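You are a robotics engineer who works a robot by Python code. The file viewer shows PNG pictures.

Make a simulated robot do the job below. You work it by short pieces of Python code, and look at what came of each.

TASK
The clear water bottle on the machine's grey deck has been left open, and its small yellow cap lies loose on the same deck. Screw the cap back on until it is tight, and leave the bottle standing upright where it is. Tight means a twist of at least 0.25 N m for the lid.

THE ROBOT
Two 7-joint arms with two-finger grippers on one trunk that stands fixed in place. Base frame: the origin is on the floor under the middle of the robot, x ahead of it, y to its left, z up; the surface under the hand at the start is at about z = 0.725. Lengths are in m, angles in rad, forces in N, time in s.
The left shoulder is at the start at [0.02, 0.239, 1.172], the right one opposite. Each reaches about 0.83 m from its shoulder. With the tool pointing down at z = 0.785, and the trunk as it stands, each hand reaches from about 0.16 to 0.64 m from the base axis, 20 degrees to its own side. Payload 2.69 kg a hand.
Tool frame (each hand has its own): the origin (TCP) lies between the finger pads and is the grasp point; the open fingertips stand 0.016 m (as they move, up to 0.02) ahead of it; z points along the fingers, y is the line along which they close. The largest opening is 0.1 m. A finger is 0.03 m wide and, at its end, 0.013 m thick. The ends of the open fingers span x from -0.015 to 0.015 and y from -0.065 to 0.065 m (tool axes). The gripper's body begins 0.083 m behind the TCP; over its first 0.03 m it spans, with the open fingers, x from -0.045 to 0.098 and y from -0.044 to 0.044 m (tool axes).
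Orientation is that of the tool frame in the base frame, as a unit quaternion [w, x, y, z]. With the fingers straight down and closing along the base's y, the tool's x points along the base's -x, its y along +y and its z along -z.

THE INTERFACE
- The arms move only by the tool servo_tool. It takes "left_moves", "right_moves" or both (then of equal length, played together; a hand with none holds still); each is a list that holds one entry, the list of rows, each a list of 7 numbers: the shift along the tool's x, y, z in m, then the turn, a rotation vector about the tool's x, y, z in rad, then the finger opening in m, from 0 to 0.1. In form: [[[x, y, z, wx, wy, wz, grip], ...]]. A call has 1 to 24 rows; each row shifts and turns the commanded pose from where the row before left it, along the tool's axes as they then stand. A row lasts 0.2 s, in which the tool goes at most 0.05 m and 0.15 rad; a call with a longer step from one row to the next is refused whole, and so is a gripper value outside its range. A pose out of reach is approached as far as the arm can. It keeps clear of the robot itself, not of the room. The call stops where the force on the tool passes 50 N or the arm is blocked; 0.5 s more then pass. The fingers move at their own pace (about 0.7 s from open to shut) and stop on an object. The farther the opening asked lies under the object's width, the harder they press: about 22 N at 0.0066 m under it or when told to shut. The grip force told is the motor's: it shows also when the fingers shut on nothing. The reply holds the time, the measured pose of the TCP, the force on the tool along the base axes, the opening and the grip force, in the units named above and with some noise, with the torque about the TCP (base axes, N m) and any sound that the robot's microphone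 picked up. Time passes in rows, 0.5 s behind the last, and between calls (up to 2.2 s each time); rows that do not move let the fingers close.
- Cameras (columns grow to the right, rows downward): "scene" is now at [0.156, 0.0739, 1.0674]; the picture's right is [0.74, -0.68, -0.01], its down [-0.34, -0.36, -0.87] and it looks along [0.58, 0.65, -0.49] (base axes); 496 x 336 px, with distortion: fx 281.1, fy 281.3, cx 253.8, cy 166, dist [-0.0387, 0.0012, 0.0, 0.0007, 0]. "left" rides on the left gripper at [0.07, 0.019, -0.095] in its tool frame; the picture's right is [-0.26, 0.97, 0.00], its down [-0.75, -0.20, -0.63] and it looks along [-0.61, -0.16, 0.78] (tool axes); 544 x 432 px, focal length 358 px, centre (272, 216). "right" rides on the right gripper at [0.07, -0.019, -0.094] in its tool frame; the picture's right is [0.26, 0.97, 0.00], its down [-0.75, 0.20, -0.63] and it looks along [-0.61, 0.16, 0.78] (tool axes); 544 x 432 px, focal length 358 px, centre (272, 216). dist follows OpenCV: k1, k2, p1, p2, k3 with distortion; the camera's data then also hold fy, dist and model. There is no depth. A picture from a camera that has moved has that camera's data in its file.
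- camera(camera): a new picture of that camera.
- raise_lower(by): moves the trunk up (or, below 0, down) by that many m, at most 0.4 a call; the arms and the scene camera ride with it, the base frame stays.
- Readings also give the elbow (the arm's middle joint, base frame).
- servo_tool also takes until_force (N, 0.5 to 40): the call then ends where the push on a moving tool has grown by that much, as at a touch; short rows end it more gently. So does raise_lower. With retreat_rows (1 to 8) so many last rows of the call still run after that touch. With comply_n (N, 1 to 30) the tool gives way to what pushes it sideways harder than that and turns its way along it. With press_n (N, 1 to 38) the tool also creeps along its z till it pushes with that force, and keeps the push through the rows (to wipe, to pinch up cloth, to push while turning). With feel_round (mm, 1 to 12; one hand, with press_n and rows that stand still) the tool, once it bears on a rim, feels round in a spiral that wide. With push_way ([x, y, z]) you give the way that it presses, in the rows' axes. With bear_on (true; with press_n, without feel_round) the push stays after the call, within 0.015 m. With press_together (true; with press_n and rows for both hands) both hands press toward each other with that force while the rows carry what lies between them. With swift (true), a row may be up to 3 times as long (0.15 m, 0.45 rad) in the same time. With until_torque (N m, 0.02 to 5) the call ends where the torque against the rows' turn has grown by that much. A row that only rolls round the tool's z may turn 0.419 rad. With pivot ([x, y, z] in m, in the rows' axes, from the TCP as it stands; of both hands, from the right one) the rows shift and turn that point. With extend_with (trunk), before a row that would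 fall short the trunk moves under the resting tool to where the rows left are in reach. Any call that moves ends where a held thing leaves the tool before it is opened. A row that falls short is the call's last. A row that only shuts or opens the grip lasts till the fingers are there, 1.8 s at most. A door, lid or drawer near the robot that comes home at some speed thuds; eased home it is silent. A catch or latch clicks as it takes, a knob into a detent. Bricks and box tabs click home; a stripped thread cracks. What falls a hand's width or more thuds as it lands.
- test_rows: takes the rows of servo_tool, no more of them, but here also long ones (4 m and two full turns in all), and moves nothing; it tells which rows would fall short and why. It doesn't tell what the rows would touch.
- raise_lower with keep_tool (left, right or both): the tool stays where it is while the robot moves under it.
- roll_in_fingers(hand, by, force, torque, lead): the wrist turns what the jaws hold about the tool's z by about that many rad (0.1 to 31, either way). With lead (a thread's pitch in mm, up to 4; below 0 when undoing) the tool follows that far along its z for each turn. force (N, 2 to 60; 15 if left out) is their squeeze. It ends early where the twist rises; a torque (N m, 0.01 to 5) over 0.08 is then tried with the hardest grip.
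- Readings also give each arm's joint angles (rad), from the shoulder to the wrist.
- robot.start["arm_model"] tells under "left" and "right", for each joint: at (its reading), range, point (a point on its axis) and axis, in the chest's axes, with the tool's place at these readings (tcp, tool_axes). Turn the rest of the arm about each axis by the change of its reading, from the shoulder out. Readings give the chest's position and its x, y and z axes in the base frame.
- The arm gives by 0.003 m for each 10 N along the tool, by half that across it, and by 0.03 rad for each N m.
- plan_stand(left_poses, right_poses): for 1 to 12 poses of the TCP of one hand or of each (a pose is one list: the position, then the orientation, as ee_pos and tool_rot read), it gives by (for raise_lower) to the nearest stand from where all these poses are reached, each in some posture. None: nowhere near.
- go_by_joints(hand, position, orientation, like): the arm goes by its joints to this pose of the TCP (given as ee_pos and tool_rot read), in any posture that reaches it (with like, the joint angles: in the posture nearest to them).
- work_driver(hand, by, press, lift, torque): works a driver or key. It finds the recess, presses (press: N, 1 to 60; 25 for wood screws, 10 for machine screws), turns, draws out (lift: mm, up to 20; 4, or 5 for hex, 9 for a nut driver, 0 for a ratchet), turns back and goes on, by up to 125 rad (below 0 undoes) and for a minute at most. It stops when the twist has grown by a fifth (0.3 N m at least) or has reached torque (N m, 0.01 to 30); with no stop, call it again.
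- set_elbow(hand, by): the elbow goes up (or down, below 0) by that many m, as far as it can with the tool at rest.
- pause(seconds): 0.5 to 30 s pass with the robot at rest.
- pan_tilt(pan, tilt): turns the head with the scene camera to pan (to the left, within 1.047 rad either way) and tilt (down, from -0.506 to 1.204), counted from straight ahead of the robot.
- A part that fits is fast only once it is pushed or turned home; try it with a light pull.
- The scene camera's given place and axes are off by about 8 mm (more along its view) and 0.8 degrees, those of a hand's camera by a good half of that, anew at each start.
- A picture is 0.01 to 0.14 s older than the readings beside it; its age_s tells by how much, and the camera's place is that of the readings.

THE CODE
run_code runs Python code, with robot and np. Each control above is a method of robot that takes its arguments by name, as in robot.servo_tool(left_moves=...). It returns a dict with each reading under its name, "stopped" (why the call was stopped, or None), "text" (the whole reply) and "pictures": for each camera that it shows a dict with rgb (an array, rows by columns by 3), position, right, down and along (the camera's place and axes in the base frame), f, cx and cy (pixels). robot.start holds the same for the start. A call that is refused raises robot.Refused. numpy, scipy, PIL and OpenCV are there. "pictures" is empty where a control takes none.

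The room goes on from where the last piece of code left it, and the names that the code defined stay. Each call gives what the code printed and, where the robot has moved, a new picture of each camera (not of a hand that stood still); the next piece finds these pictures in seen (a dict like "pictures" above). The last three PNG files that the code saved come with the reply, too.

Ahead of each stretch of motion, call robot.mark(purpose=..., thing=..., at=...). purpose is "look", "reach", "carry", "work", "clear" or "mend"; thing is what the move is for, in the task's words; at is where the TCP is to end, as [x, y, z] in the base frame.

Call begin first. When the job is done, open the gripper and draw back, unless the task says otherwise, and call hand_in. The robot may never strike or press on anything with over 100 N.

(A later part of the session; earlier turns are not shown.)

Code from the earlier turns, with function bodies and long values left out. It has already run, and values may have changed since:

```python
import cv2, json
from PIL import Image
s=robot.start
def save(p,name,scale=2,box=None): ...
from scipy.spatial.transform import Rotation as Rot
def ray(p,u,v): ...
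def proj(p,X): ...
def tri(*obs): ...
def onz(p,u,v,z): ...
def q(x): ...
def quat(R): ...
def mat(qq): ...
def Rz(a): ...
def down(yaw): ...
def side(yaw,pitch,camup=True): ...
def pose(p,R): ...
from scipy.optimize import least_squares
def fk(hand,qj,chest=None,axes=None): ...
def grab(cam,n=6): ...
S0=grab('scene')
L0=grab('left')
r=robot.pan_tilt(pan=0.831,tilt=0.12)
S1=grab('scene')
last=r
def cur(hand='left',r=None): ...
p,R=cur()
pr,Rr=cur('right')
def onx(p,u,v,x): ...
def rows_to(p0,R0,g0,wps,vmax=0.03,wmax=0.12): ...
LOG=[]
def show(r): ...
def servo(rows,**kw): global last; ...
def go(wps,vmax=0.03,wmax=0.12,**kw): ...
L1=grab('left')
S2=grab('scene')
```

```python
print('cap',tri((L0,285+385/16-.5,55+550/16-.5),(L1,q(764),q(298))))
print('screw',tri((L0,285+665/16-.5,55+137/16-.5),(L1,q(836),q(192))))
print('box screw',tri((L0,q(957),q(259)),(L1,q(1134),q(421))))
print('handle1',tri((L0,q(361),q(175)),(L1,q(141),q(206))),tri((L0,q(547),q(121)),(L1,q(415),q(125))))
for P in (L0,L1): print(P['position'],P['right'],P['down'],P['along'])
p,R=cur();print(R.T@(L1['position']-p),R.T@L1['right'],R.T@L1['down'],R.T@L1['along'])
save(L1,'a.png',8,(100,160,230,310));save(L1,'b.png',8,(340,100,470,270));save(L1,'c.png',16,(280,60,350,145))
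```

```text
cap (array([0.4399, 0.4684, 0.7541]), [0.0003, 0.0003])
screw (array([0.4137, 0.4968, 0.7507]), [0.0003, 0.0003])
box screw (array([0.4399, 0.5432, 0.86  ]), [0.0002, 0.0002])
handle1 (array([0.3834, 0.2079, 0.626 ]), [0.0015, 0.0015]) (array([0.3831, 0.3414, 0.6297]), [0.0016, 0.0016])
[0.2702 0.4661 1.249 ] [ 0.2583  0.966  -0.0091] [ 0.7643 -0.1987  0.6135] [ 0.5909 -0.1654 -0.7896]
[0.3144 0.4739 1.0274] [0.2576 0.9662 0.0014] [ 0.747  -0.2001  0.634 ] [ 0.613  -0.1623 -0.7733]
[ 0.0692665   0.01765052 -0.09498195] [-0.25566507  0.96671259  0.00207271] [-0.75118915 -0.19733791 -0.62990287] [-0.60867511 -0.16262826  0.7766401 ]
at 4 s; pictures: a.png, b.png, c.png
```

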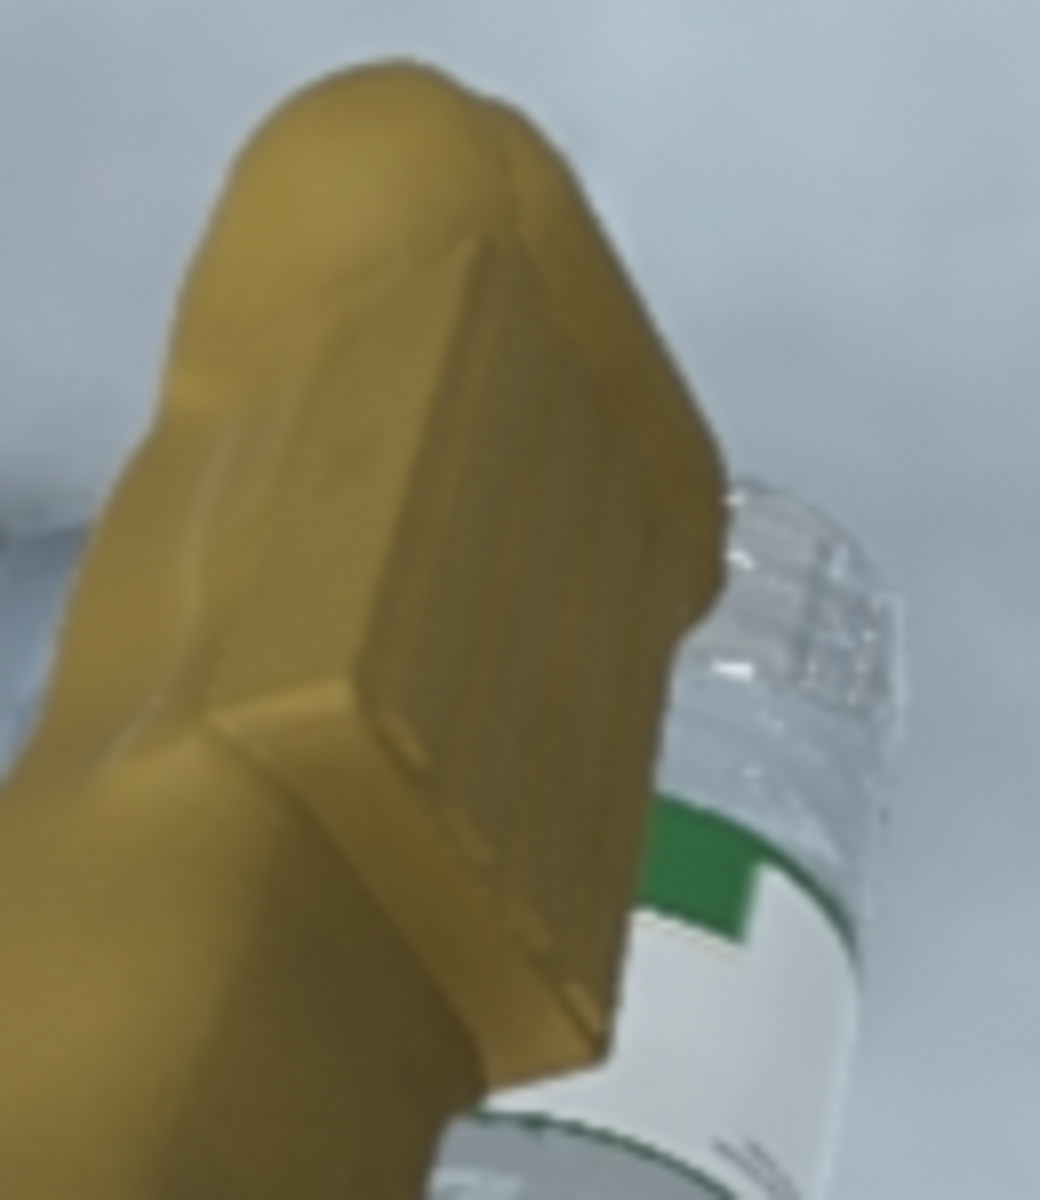

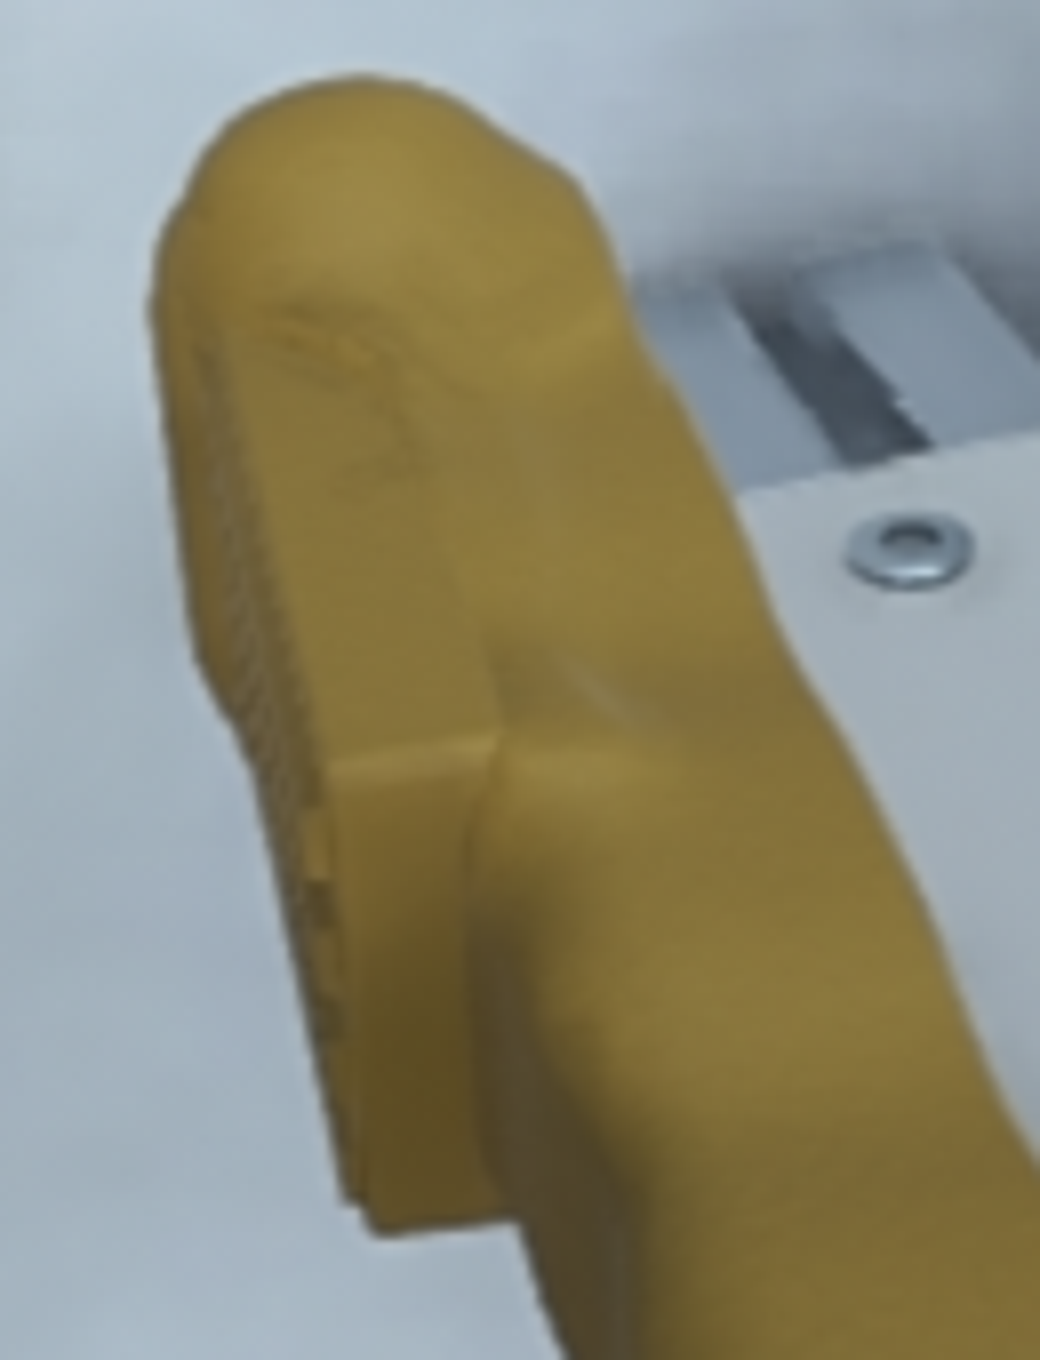

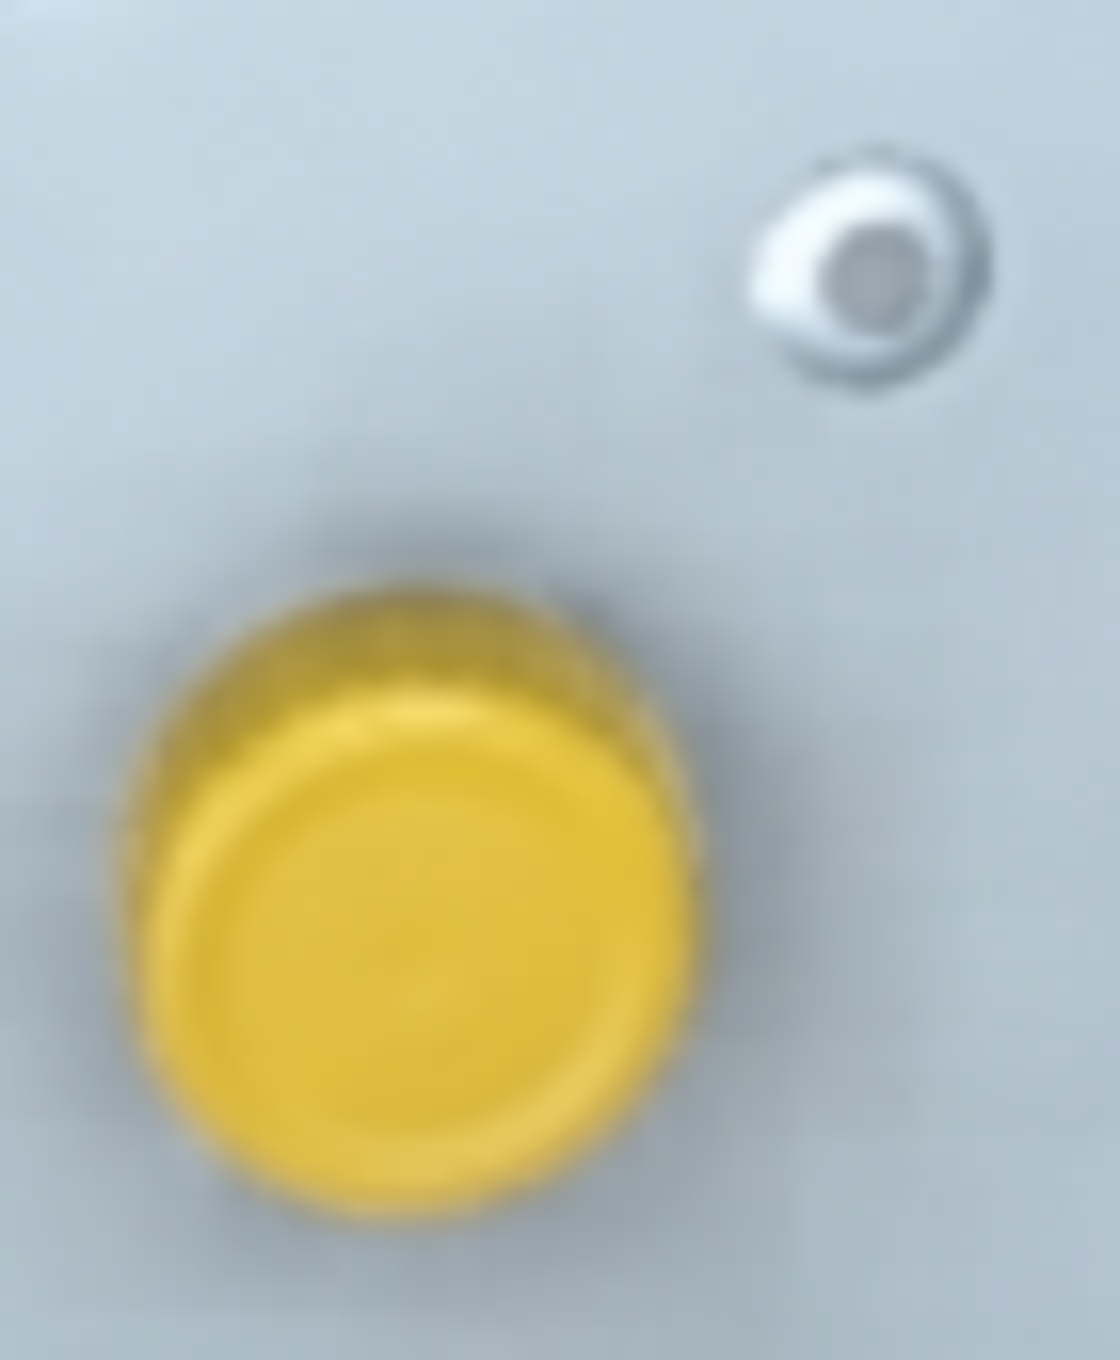

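```python
L1['tool']=cur();L0['tool']=cur('left',s)
go([([.443,.464,.785],down(0),.05)])
L2=grab('left');L2['tool']=cur();S3=grab('scene');save(S3,'a.png',5,(130,130,350,336));save(L2,'b.png',2.5)
```

```text
{'time': 6.0, 'stopped': None, 'left_ee_pos': [0.4415, 0.4608, 0.7853], 'left_tool_rot': [-0.001, 0.001, 1.0, -0.001], 'left_ft_force': [0.3, -0.5, -0.2], 'left_moment': [0.02, 0.02, 0.02], 'left_gripper_width': 0.0502, 'left_grip_force': 0.0, 'left_joint angles': [1.963, 0.447, -0.209, 1.497, 0.094, -0.414, -0.579], 'left_elbow': [0.2973, 0.3845, 1.2548], 'chest position': [0.0208, -0.0011, 1.1712]}
["left joints allow a turn about the tool's z of: [3.142, -4.189]"]
at 6 s; pictures: scene, left, a.png, b.png
```

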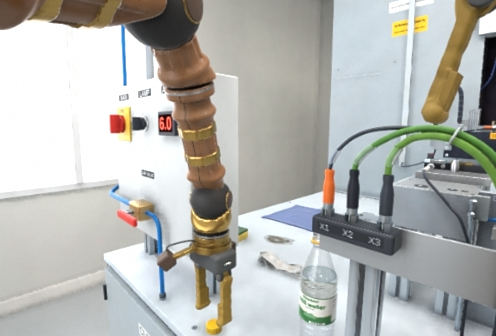

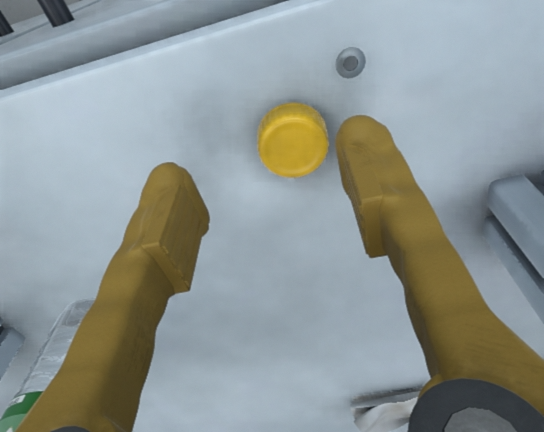

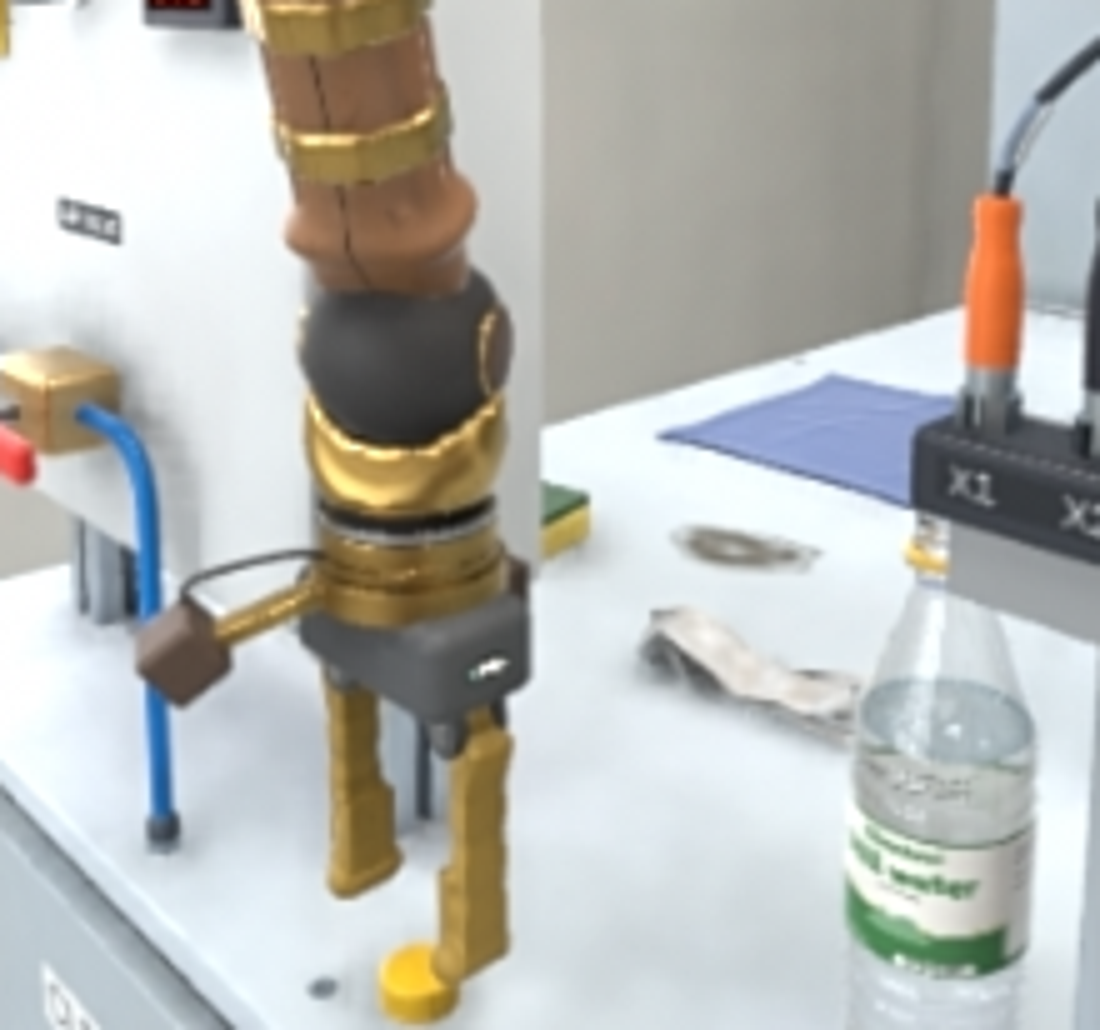

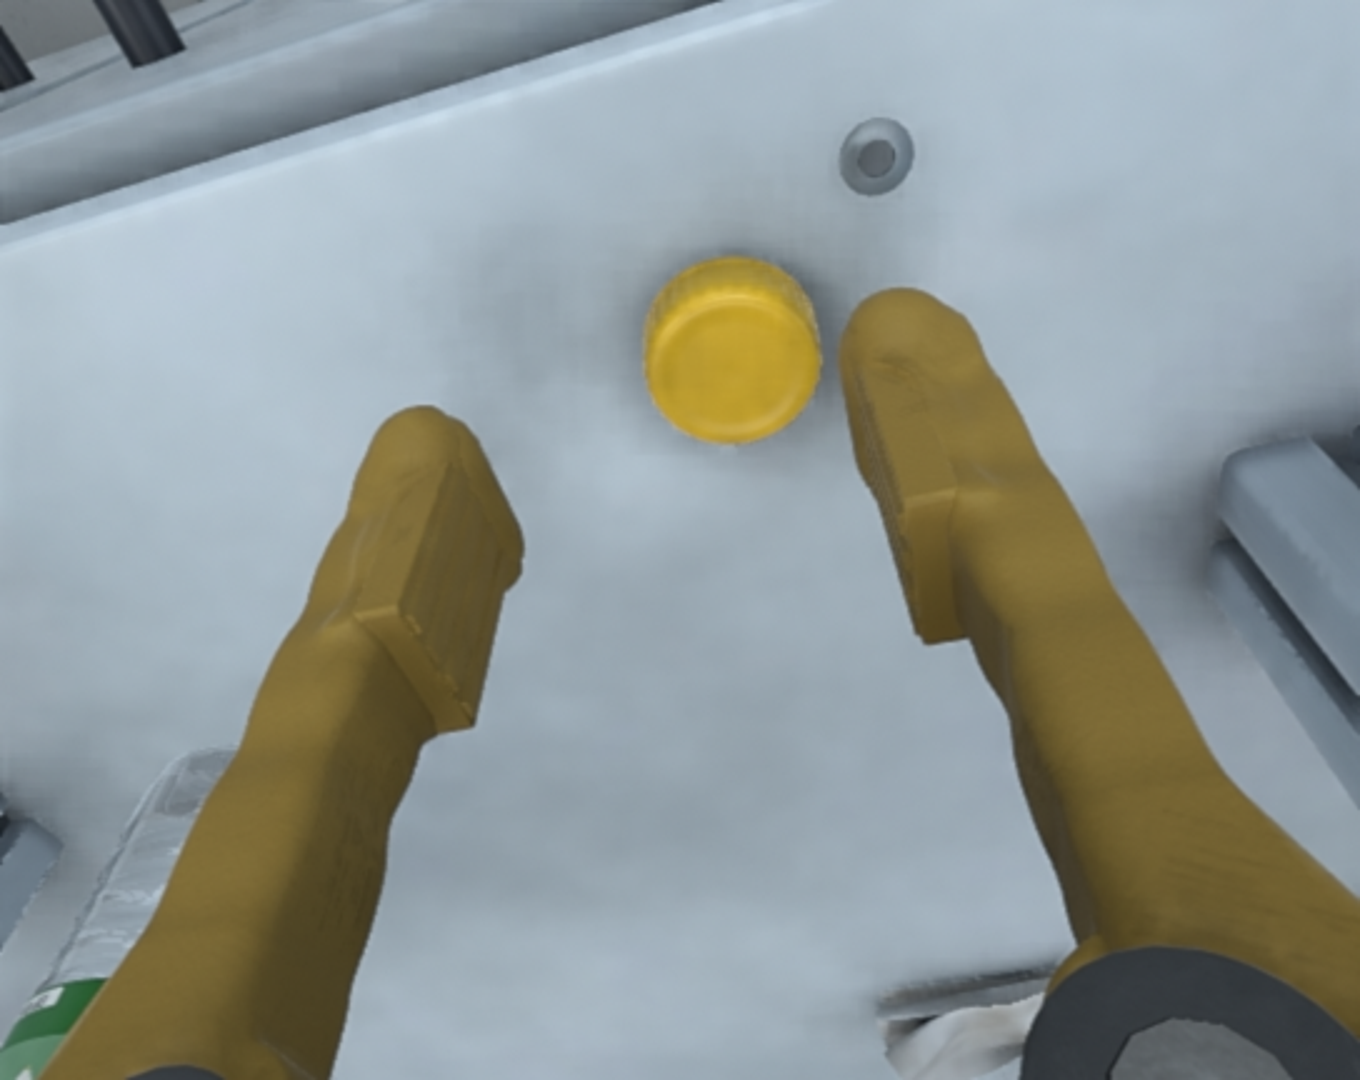

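```python
def montage(items,name,scale):
    ims=[Image.fromarray(p['rgb']).crop(b).resize(((b[2]-b[0])*scale,(b[3]-b[1])*scale),Image.BICUBIC) for p,b in items]
    W=sum(i.width for i in ims);H=max(i.height for i in ims);o=Image.new('RGB',(W,H));x=0
    for i in ims:o.paste(i,(x,0));x+=i.width
    a=np.array(o).astype(float);a=np.clip(a*1.4,0,255).astype(np.uint8);Image.fromarray(a).save(name)
montage([(L2,(130,230,200,305)),(L2,(340,185,410,265))],'a.png',10)
montage([(L0,(80,245,150,320)),(L0,(405,178,475,258))],'b.png',10)
save(L2,'c.png',9,(245,35,375,190))
for P in (L0,L1,L2):
    p,R=P['tool'];print((R.T@(P['position']-p)).round(4),(R.T@P['right']).round(4),(R.T@P['along']).round(4))
print(L2['position'])
```

```text
[ 0.07    0.018  -0.0952] [-2.584e-01  9.660e-01 -4.000e-04] [-0.6081 -0.1623  0.7771]
[ 0.0693  0.0177 -0.095 ] [-0.2557  0.9667  0.0021] [-0.6087 -0.1626  0.7766]
[ 0.0678  0.0182 -0.094 ] [-2.594e-01  9.658e-01 -1.000e-04] [-0.608  -0.1632  0.777 ]
[0.3739 0.4793 0.8794]
at 6 s; pictures: a.png, b.png, c.png
```

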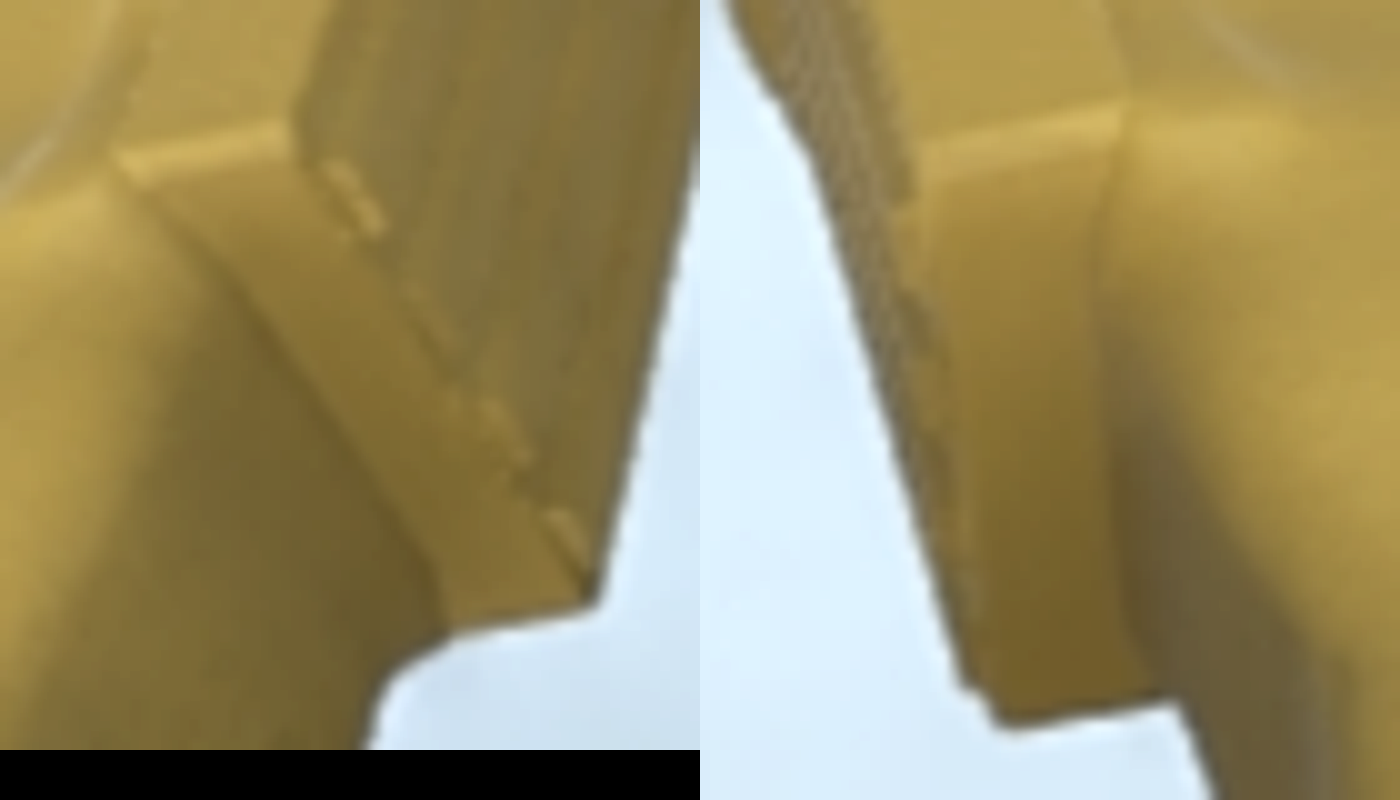

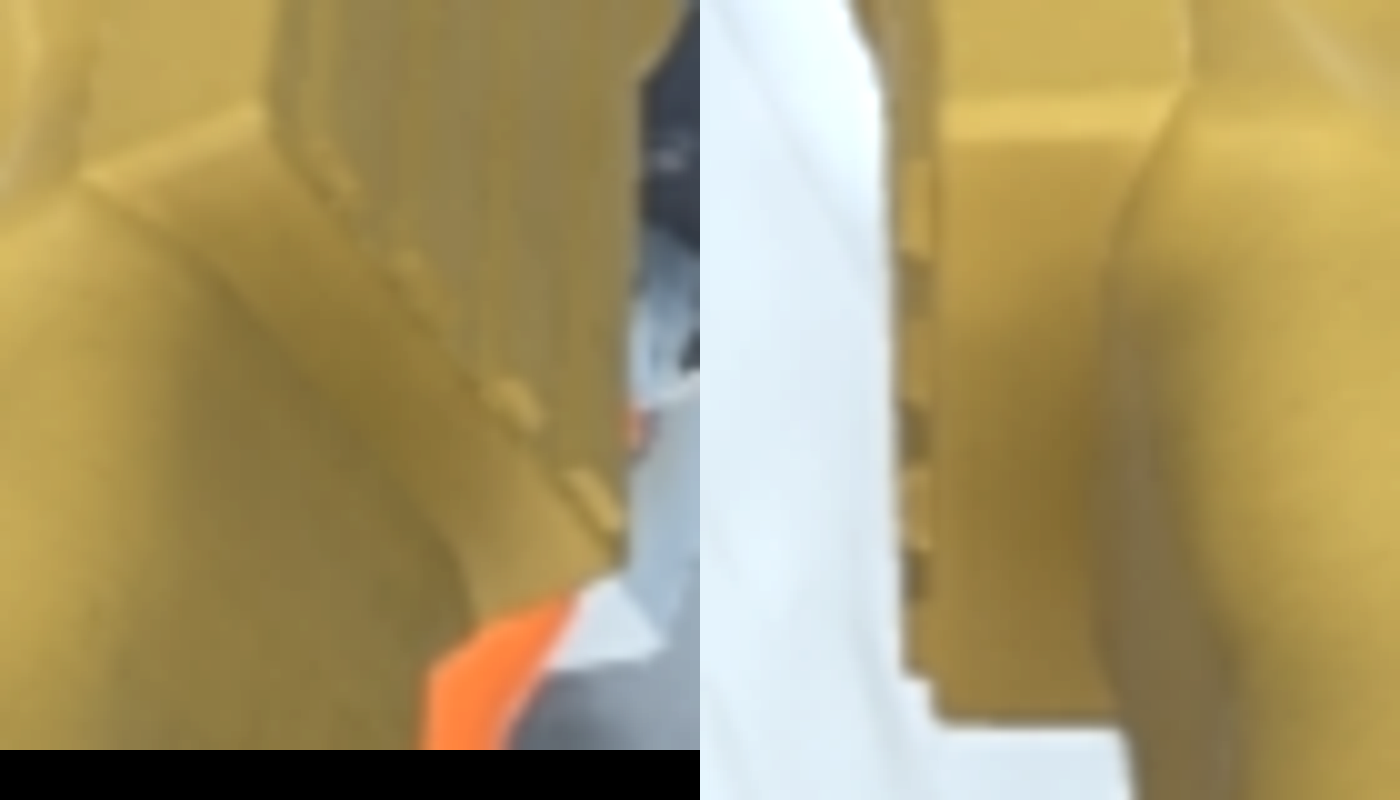

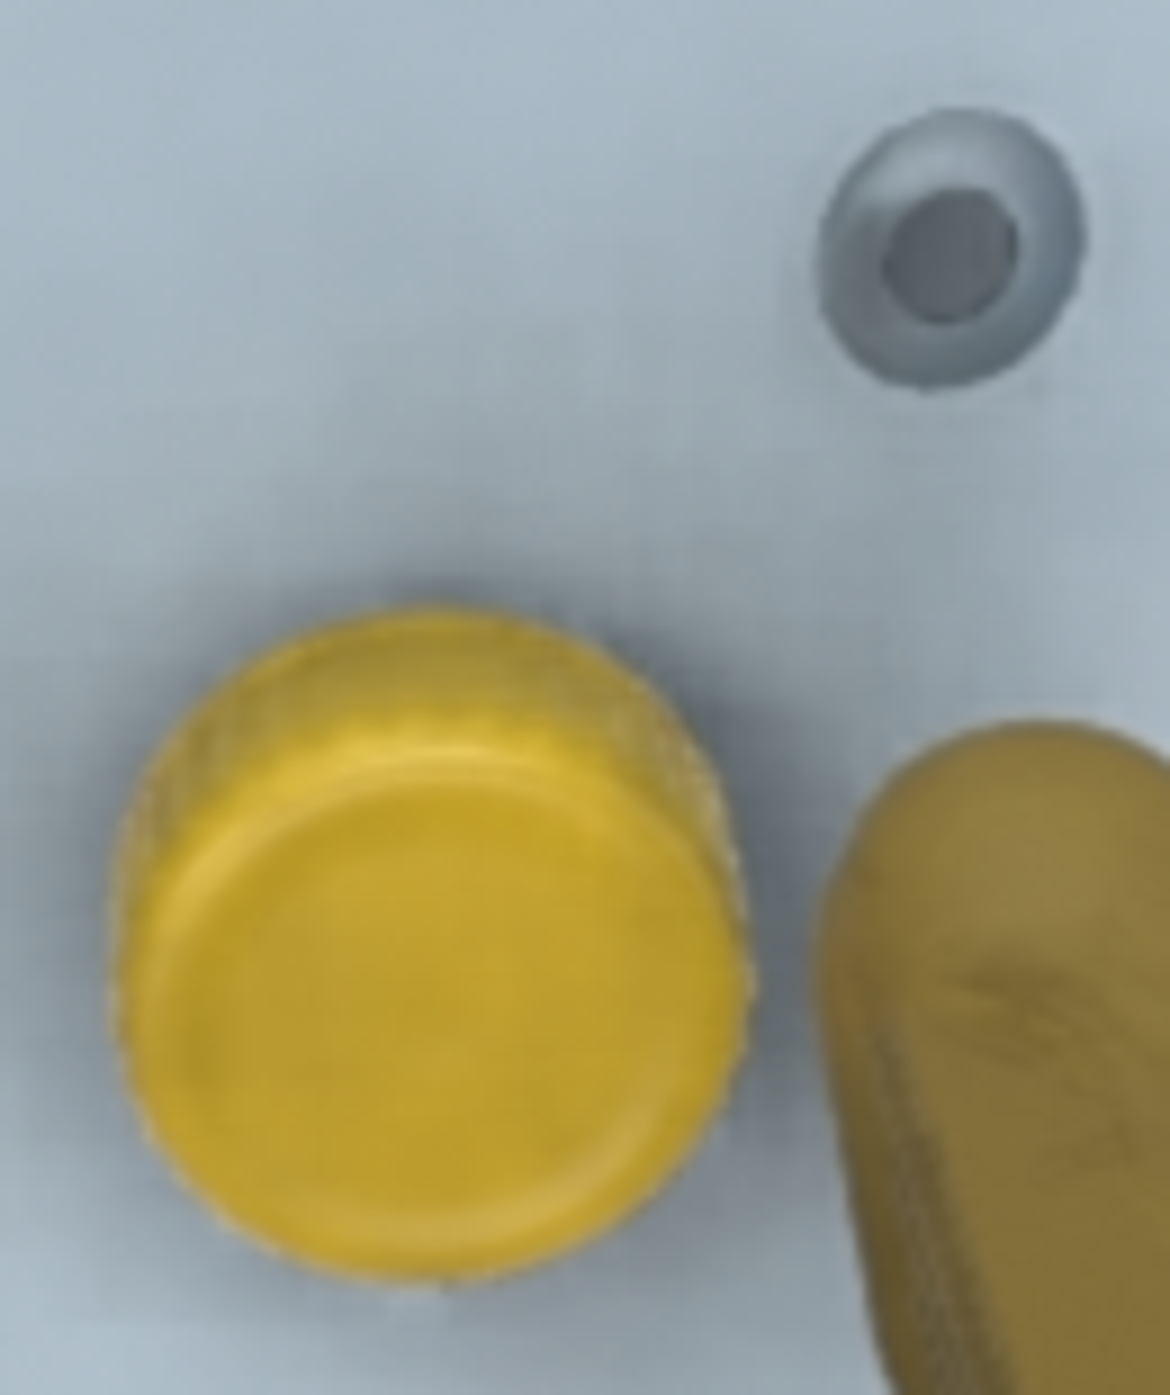

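```python
a15=np.radians(15);t39=np.radians(39.02)
c_r=np.array([-np.sin(a15),np.cos(a15),0]);c_a=np.array([-np.sin(t39)*np.cos(a15),-np.sin(t39)*np.sin(a15),np.cos(t39)]);c_d=np.cross(c_a,c_r)
RC=np.stack([c_r,c_d,c_a],1);PC=np.array([.0700,.0188,-.0945])
def tool_of(P):
    Rw=np.stack([P['right'],P['down'],P['along']],1);U,_,Vt=np.linalg.svd(Rw);Rw=U@Vt
    R=Rw@RC.T;return np.array(P['position'])-R@PC,R
for P in(L0,L1,L2):print(tool_of(P)[0].round(4),P['tool'][0])
F=357.6
def ptool(X,m):
    X=np.atleast_2d(X);Rc=RC@Rot.from_rotvec(m[3:6]).as_matrix();c=(X-PC-m[:3])@Rc
    return np.stack([272+F*c[:,0]/c[:,2],216+F*c[:,1]/c[:,2]],1)
def rtool(u,v,m):
    Rc=RC@Rot.from_rotvec(m[3:6]).as_matrix();d=Rc@np.array([(u-272)/F,(v-216)/F,1]);return PC+m[:3],d/np.linalg.norm(d)
def pworld(P,X,m):
    p,R=tool_of(P);return ptool((np.atleast_2d(X)-p)@R,m)
# A inner near, A inner far, B inner near, B inner far, A outer near, A outer far, B outer near
FF=[[(106.3,256.0),(142.0,302.2),(429.0,188.8),(428.5,250.4),(88.2,263.0),(128.0,307.8),(453.8,187.5)],
    [(144,246.5),(175.9,292.5),(381,196.5),(386.5,254.8),(126.5,250),(160.6,296.5),(402.5,192.3)],
    [(159,243),(189.5,290.6),(362,200.6),(370,258.2),(141.3,245.8),(175,293.4),(382.5,196.0)]]
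WF={'screw':[(L0,285+665/16,55+137/16),(L1,280+876/16,60+279/16),(L2,245+950/9,35+256/9)],
    'cap':[(L0,285+385/16,55+552/16),(L1,280+417/16,60+962/16),(L2,245+432/9,35+1012/9)],
    'boxscrew':[(L0,957/2.5,259/2.5),(L1,340+911/8,100+548/8)]}
def res(x):
    m=x[:6];a=x[6];out=[m[:3]/.003,m[3:]/.006]
    for i,f in enumerate(FF):
        b,z,c,z2=x[7+4*i:11+4*i]
        X=[[a,-b,z],[-a,-b,z],[a,b,z],[-a,b,z],[a,-c,z2],[-a,-c,z2],[a,c,z2]]
        out.append(((ptool(X,m)-f)/.7).ravel())
    for j,(k,ob) in enumerate(WF.items()):
        X=x[19+3*j:22+3*j]
        for P,u,v in ob: out.append((pworld(P,X,m)[0]-[u,v])/.4)
    return np.concatenate(out)
x0=np.r_[np.zeros(6),.01,[.035,-.02,.04,-.02]*3,.416,.497,.727,.444,.468,.737,.44,.543,.86]
sol=least_squares(res,x0,x_scale=.001);print(sol.cost,sol.x.round(4));M=sol.x[:6]
print(np.sqrt(np.diag(np.linalg.inv(sol.jac.T@sol.jac))).round(4))
print(res(sol.x).round(1))
```

```text
[0.3381 0.447  1.153 ] [0.3381 0.4477 1.1524]
[0.385  0.4552 0.9333] [0.3842 0.4563 0.9328]
[0.4437 0.4601 0.7848] [0.4415 0.4608 0.7853]
7.971008022640433 [-1.000e-04  1.700e-03 -6.000e-04 -4.800e-03 -1.100e-03  2.900e-03
  1.090e-02  4.470e-02 -2.290e-02  4.990e-02 -2.420e-02  3.320e-02
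 -2.180e-02  3.860e-02 -2.200e-02  2.850e-02 -2.180e-02  3.370e-02
 -2.170e-02  4.246e-01  5.001e-01  7.282e-01  4.486e-01  4.699e-01
  7.414e-01  4.433e-01  5.456e-01  8.589e-01]
[0.0029 0.0009 0.003  0.0011 0.0012 0.0011 0.0005 0.0018 0.0042 0.0021
 0.0042 0.0014 0.0042 0.0016 0.0042 0.0012 0.0042 0.0014 0.0042 0.0034
 0.0011 0.0063 0.0034 0.0009 0.0044 0.003  0.0011 0.0032]
[-0.   0.6 -0.2 -0.8 -0.2  0.5 -0.2  0.3  1.1 -0.6  0.4  0.5  0.3 -0.3
  0.3 -0.2 -1.2 -0.1 -0.4  0.2 -0.8 -0.8  0.3  0.9 -0.3 -0.2 -0.1  0.1
 -0.2 -0.   0.3 -0.1  0.1  0.1 -0.5 -0.1  0.4  0.3 -0.1 -0.1 -0.1 -0.2
  0.9  0.5 -0.4 -0.2  0.3 -0.2 -0.2  1.2 -0.5 -0.2  0.3 -0.2  0.5  0.5
 -0.9 -1.1  0.3  0.4  0.8 -0.8 -0.4  0.4]
at 6 s; pictures: none, as the robot has not moved
```

```python
def now():
    P=robot.camera(camera='left')['pictures']['left'];return tool_of(P)
def go(wps,vmax=0.03,wmax=0.12,**kw):
    p,R=now();return servo(rows_to(p,R,0,wps,vmax,wmax),**kw)
go([([.4485,.4685,.768],down(0),.046),([.4492,.4698,.751],down(0),.046)],vmax=.012)
L3=grab('left');print(tool_of(L3));save(L3,'a.png',5,(140,30,410,300))
```

```text
{'time': 7.3, 'stopped': None, 'left_ee_pos': [0.4478, 0.4702, 0.7504], 'left_tool_rot': [-0.002, -0.003, 1.0, -0.002], 'left_ft_force': [0.0, 0.0, 0.0], 'left_moment': [-0.03, 0.01, -0.03], 'left_gripper_width': 0.046, 'left_grip_force': 0.0, 'left_joint angles': [1.847, 0.475, -0.162, 1.381, 0.103, -0.426, -0.586], 'left_elbow': [0.3028, 0.3929, 1.2211], 'chest position': [0.021, -0.001, 1.1712]}
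["left joints allow a turn about the tool's z of: [3.142, -4.189]"]
(array([0.4466612 , 0.47018406, 0.75189405]), array([[-0.99996676, -0.00654498, -0.00486267],
       [-0.0065361 ,  0.99997695, -0.00184026],
       [ 0.0048746 , -0.00180842, -0.99998648]]))
at 7 s; pictures: scene, left, a.png
```

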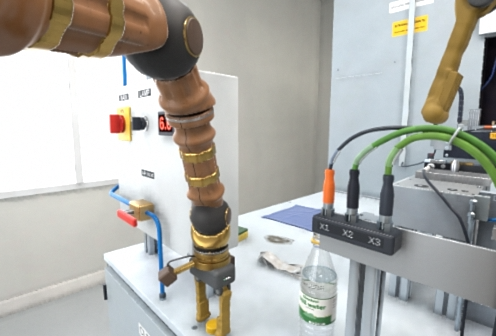

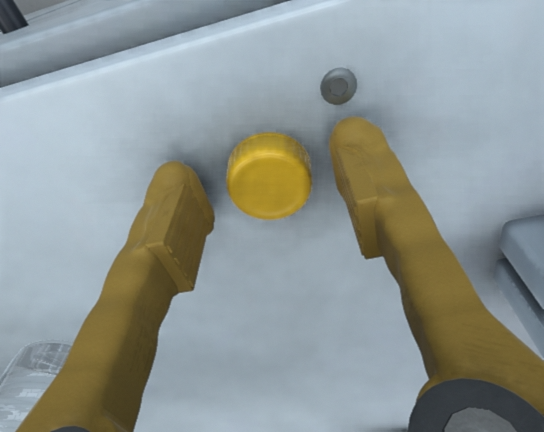

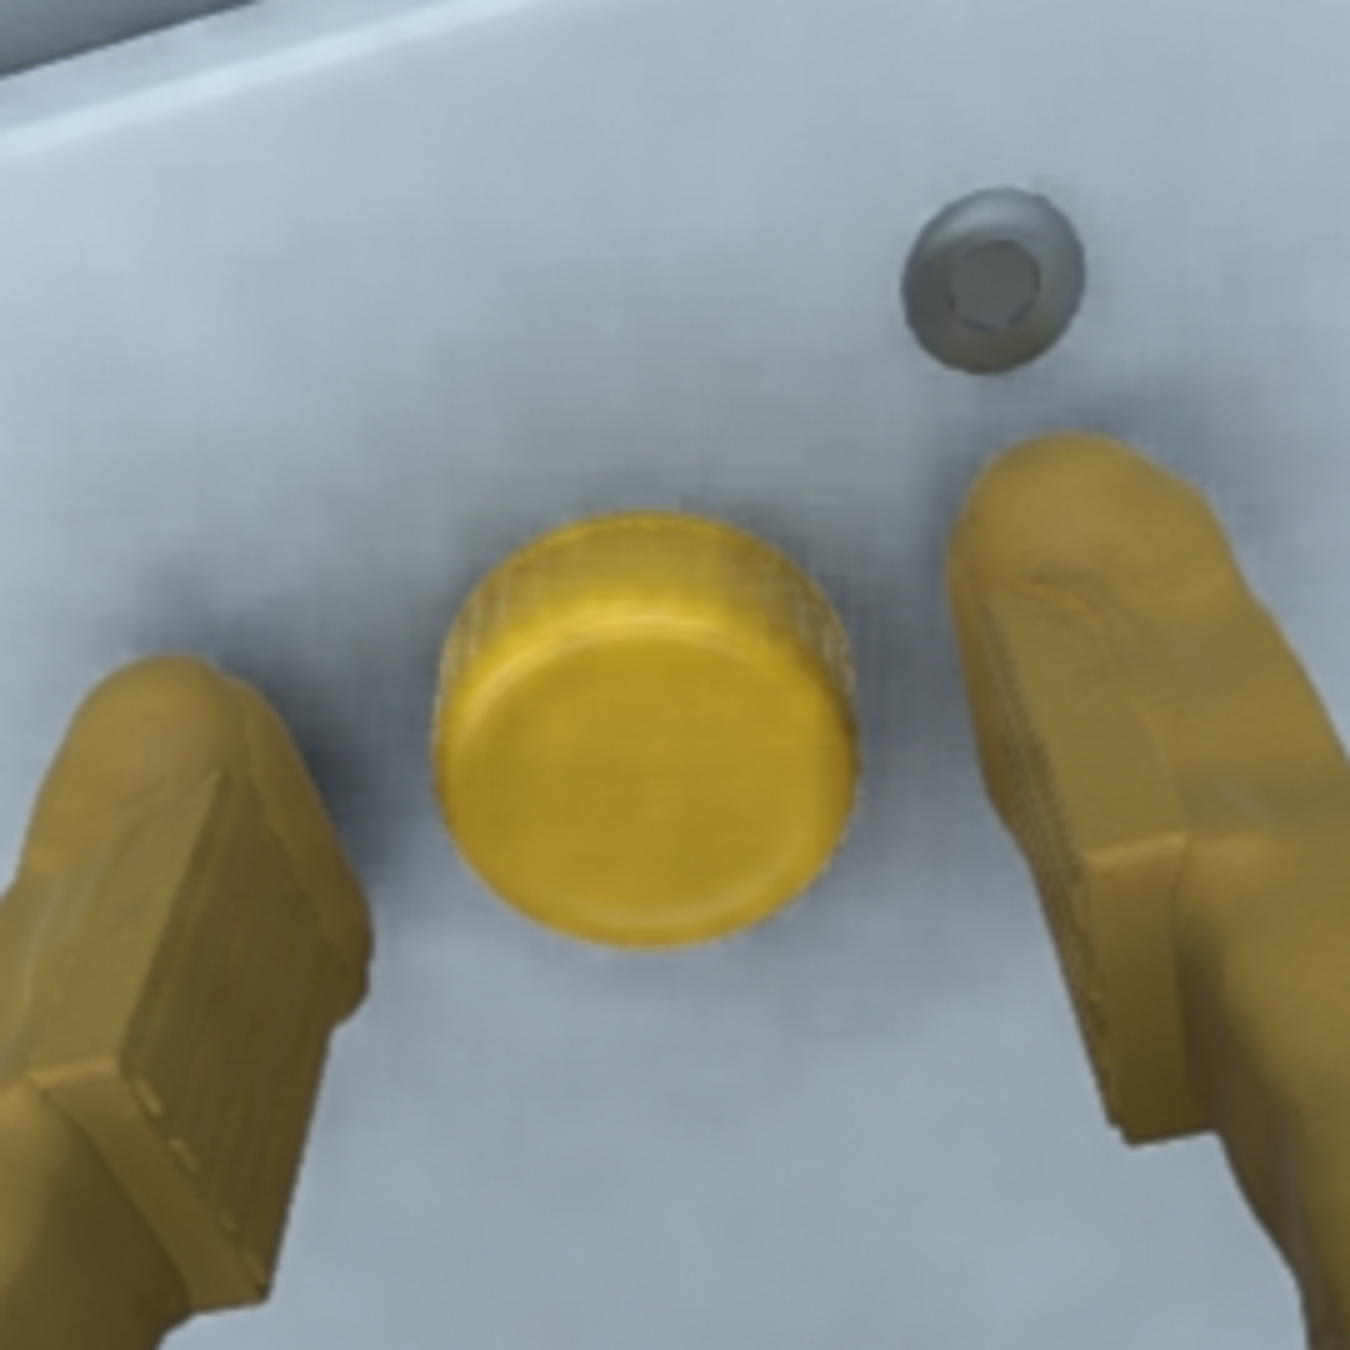

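```python
WF['screw'].append((L3,140+993/5,30+285/5));WF['cap'].append((L3,140+646/5,30+775/5))
print(pworld(L3,sol.x[19:22],M),WF['screw'][-1][1:],pworld(L3,sol.x[22:25],M),WF['cap'][-1][1:])
sol=least_squares(res,sol.x,x_scale=.001);print(sol.cost,sol.x[:6].round(4),sol.x[19:].round(4));M=sol.x[:6]
def capmask(P,box):
    hsv=cv2.cvtColor(P['rgb'],cv2.COLOR_RGB2HSV);a=P['rgb'].astype(float);y=(a[...,0]+a[...,1])/2-a[...,2]
    y=cv2.resize(y[box[1]:box[3],box[0]:box[2]],None,fx=4,fy=4,interpolation=cv2.INTER_CUBIC)
    cs,_=cv2.findContours((y>45).astype(np.uint8),cv2.RETR_EXTERNAL,cv2.CHAIN_APPROX_NONE)
    c=max(cs,key=len)[:,0];return (c+.5)/4+box[:2]
th=np.linspace(0,2*np.pi,180,endpoint=False);CIR=np.stack([np.cos(th),np.sin(th),0*th],1);D=CIR[::5,:2]
def capmodel(c,r,h,f=.0015):
    return np.concatenate([c+r*CIR]+[c+(r-f+f*np.cos(a))*CIR+[0,0,h-f+f*np.sin(a)] for a in np.linspace(0,np.pi/2,4)])
for P,box in((L2,(250,95,333,185)),(L3,(220,125,320,228))):
    c=capmask(P,box);sup=(c@D.T).max(0)
    for z in(.722,.725,.728):
        f=least_squares(lambda x:(pworld(P,capmodel(np.array([x[0],x[1],z]),x[2],x[3]),M)@D.T).max(0)-sup,[.449,.47,.015,.012],x_scale=.001)
        print(z,f.x.round(4),np.abs(f.fun).max().round(2))
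print(now(),last['pictures']['left']['position'],L3['position'],seen['left']['position'])
```

```text
[[336.77194466  92.92158195]] (338.6, 87.0) [[268.12008443 191.1409753 ]] (269.2, 185.0)
38.713215363442984 [ 0.      0.0017 -0.0029 -0.0045  0.      0.0024] [0.4327 0.5032 0.7052 0.4531 0.4693 0.7335 0.4433 0.5459 0.8609]
0.722 [0.4534 0.4692 0.0163 0.0136] 0.34
0.725 [0.4519 0.4694 0.016  0.0133] 0.34
0.728 [0.4504 0.4697 0.0157 0.0131] 0.34
0.722 [0.4522 0.4692 0.0163 0.0143] 0.79
0.725 [0.4505 0.4697 0.0159 0.0139] 0.79
0.728 [0.4487 0.4702 0.0156 0.0136] 0.79
Traceback (most recent call last):
  File "code13", line 18, in <module>
    print(now(),last['pictures']['left']['position'],L3['position'],seen['left']['position'])
                ~~~~~~~~~~~~~~~~^^^^^^^^
KeyError: 'left'
at 7 s; pictures: none, as the robot has not moved
```

```python
rows=[[-.00125,0,.0015,0,0,0,.046]]*2+[[0,0,.0007,0,0,0,.046]]*12
servo(rows,until_force=2.0)
L4=grab('left');print(tool_of(L4));save(L4,'a.png',5,(140,30,410,300))
def capfit_tool(P,box,z):
    c=capmask(P,box);sup=(c@D.T).max(0)
    f=least_squares(lambda x:(ptool(capmodel(np.zeros(3),x[2],x[3])*[1,1,-1]+[x[0],x[1],z],M)@D.T).max(0)-sup,[0,0,.015,.012],x_scale=.001)
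    return f.x.round(4),np.abs(f.fun).max().round(2)
M=np.array([-.0001,.0017,-.0006,-.0048,-.0011,.0029])
for z in(.018,.020,.022):print(z,capfit_tool(L4,(219,125,322,240),z))
```

```text
{'time': 9.3, 'stopped': "stopped in row 7 (left hand): the force on the tool changed by as much as was asked; the commanded pose now lies on the row's line, as far along as the tool got", 'left_ee_pos': [0.4506, 0.4707, 0.7461], 'left_tool_rot': [-0.001, -0.003, 1.0, -0.001], 'left_ft_force': [-0.4, 1.0, 1.1], 'left_moment': [0.06, -0.01, -0.02], 'left_gripper_width': 0.046, 'left_grip_force': 0.8, 'left_joint angles': [1.822, 0.473, -0.154, 1.356, 0.105, -0.428, -0.583], 'left_elbow': [0.3012, 0.3914, 1.2164], 'chest position': [0.0209, -0.0011, 1.1712]}
["left joints allow a turn about the tool's z of: [3.142, -4.189]", "stopped in row 7 (left hand): the force on the tool changed by as much as was asked; the commanded pose now lies on the row's line, as far along as the tool got"]
(array([0.45007313, 0.46966317, 0.74758916]), array([[-9.99978260e-01, -6.41074278e-03, -1.54358938e-03],
       [-6.41097930e-03,  9.99979438e-01,  1.48334323e-04],
       [ 1.54260671e-03,  1.58227018e-04, -9.99998798e-01]]))
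0.018 (array([ 0.0019, -0.0002,  0.0153,  0.0136]), np.float64(1.39))
0.02 (array([ 0.0007, -0.0006,  0.0156,  0.0138]), np.float64(1.39))
0.022 (array([-0.0006, -0.001 ,  0.0159,  0.014 ]), np.float64(1.39))
at 9 s; pictures: scene, left, a.png
```

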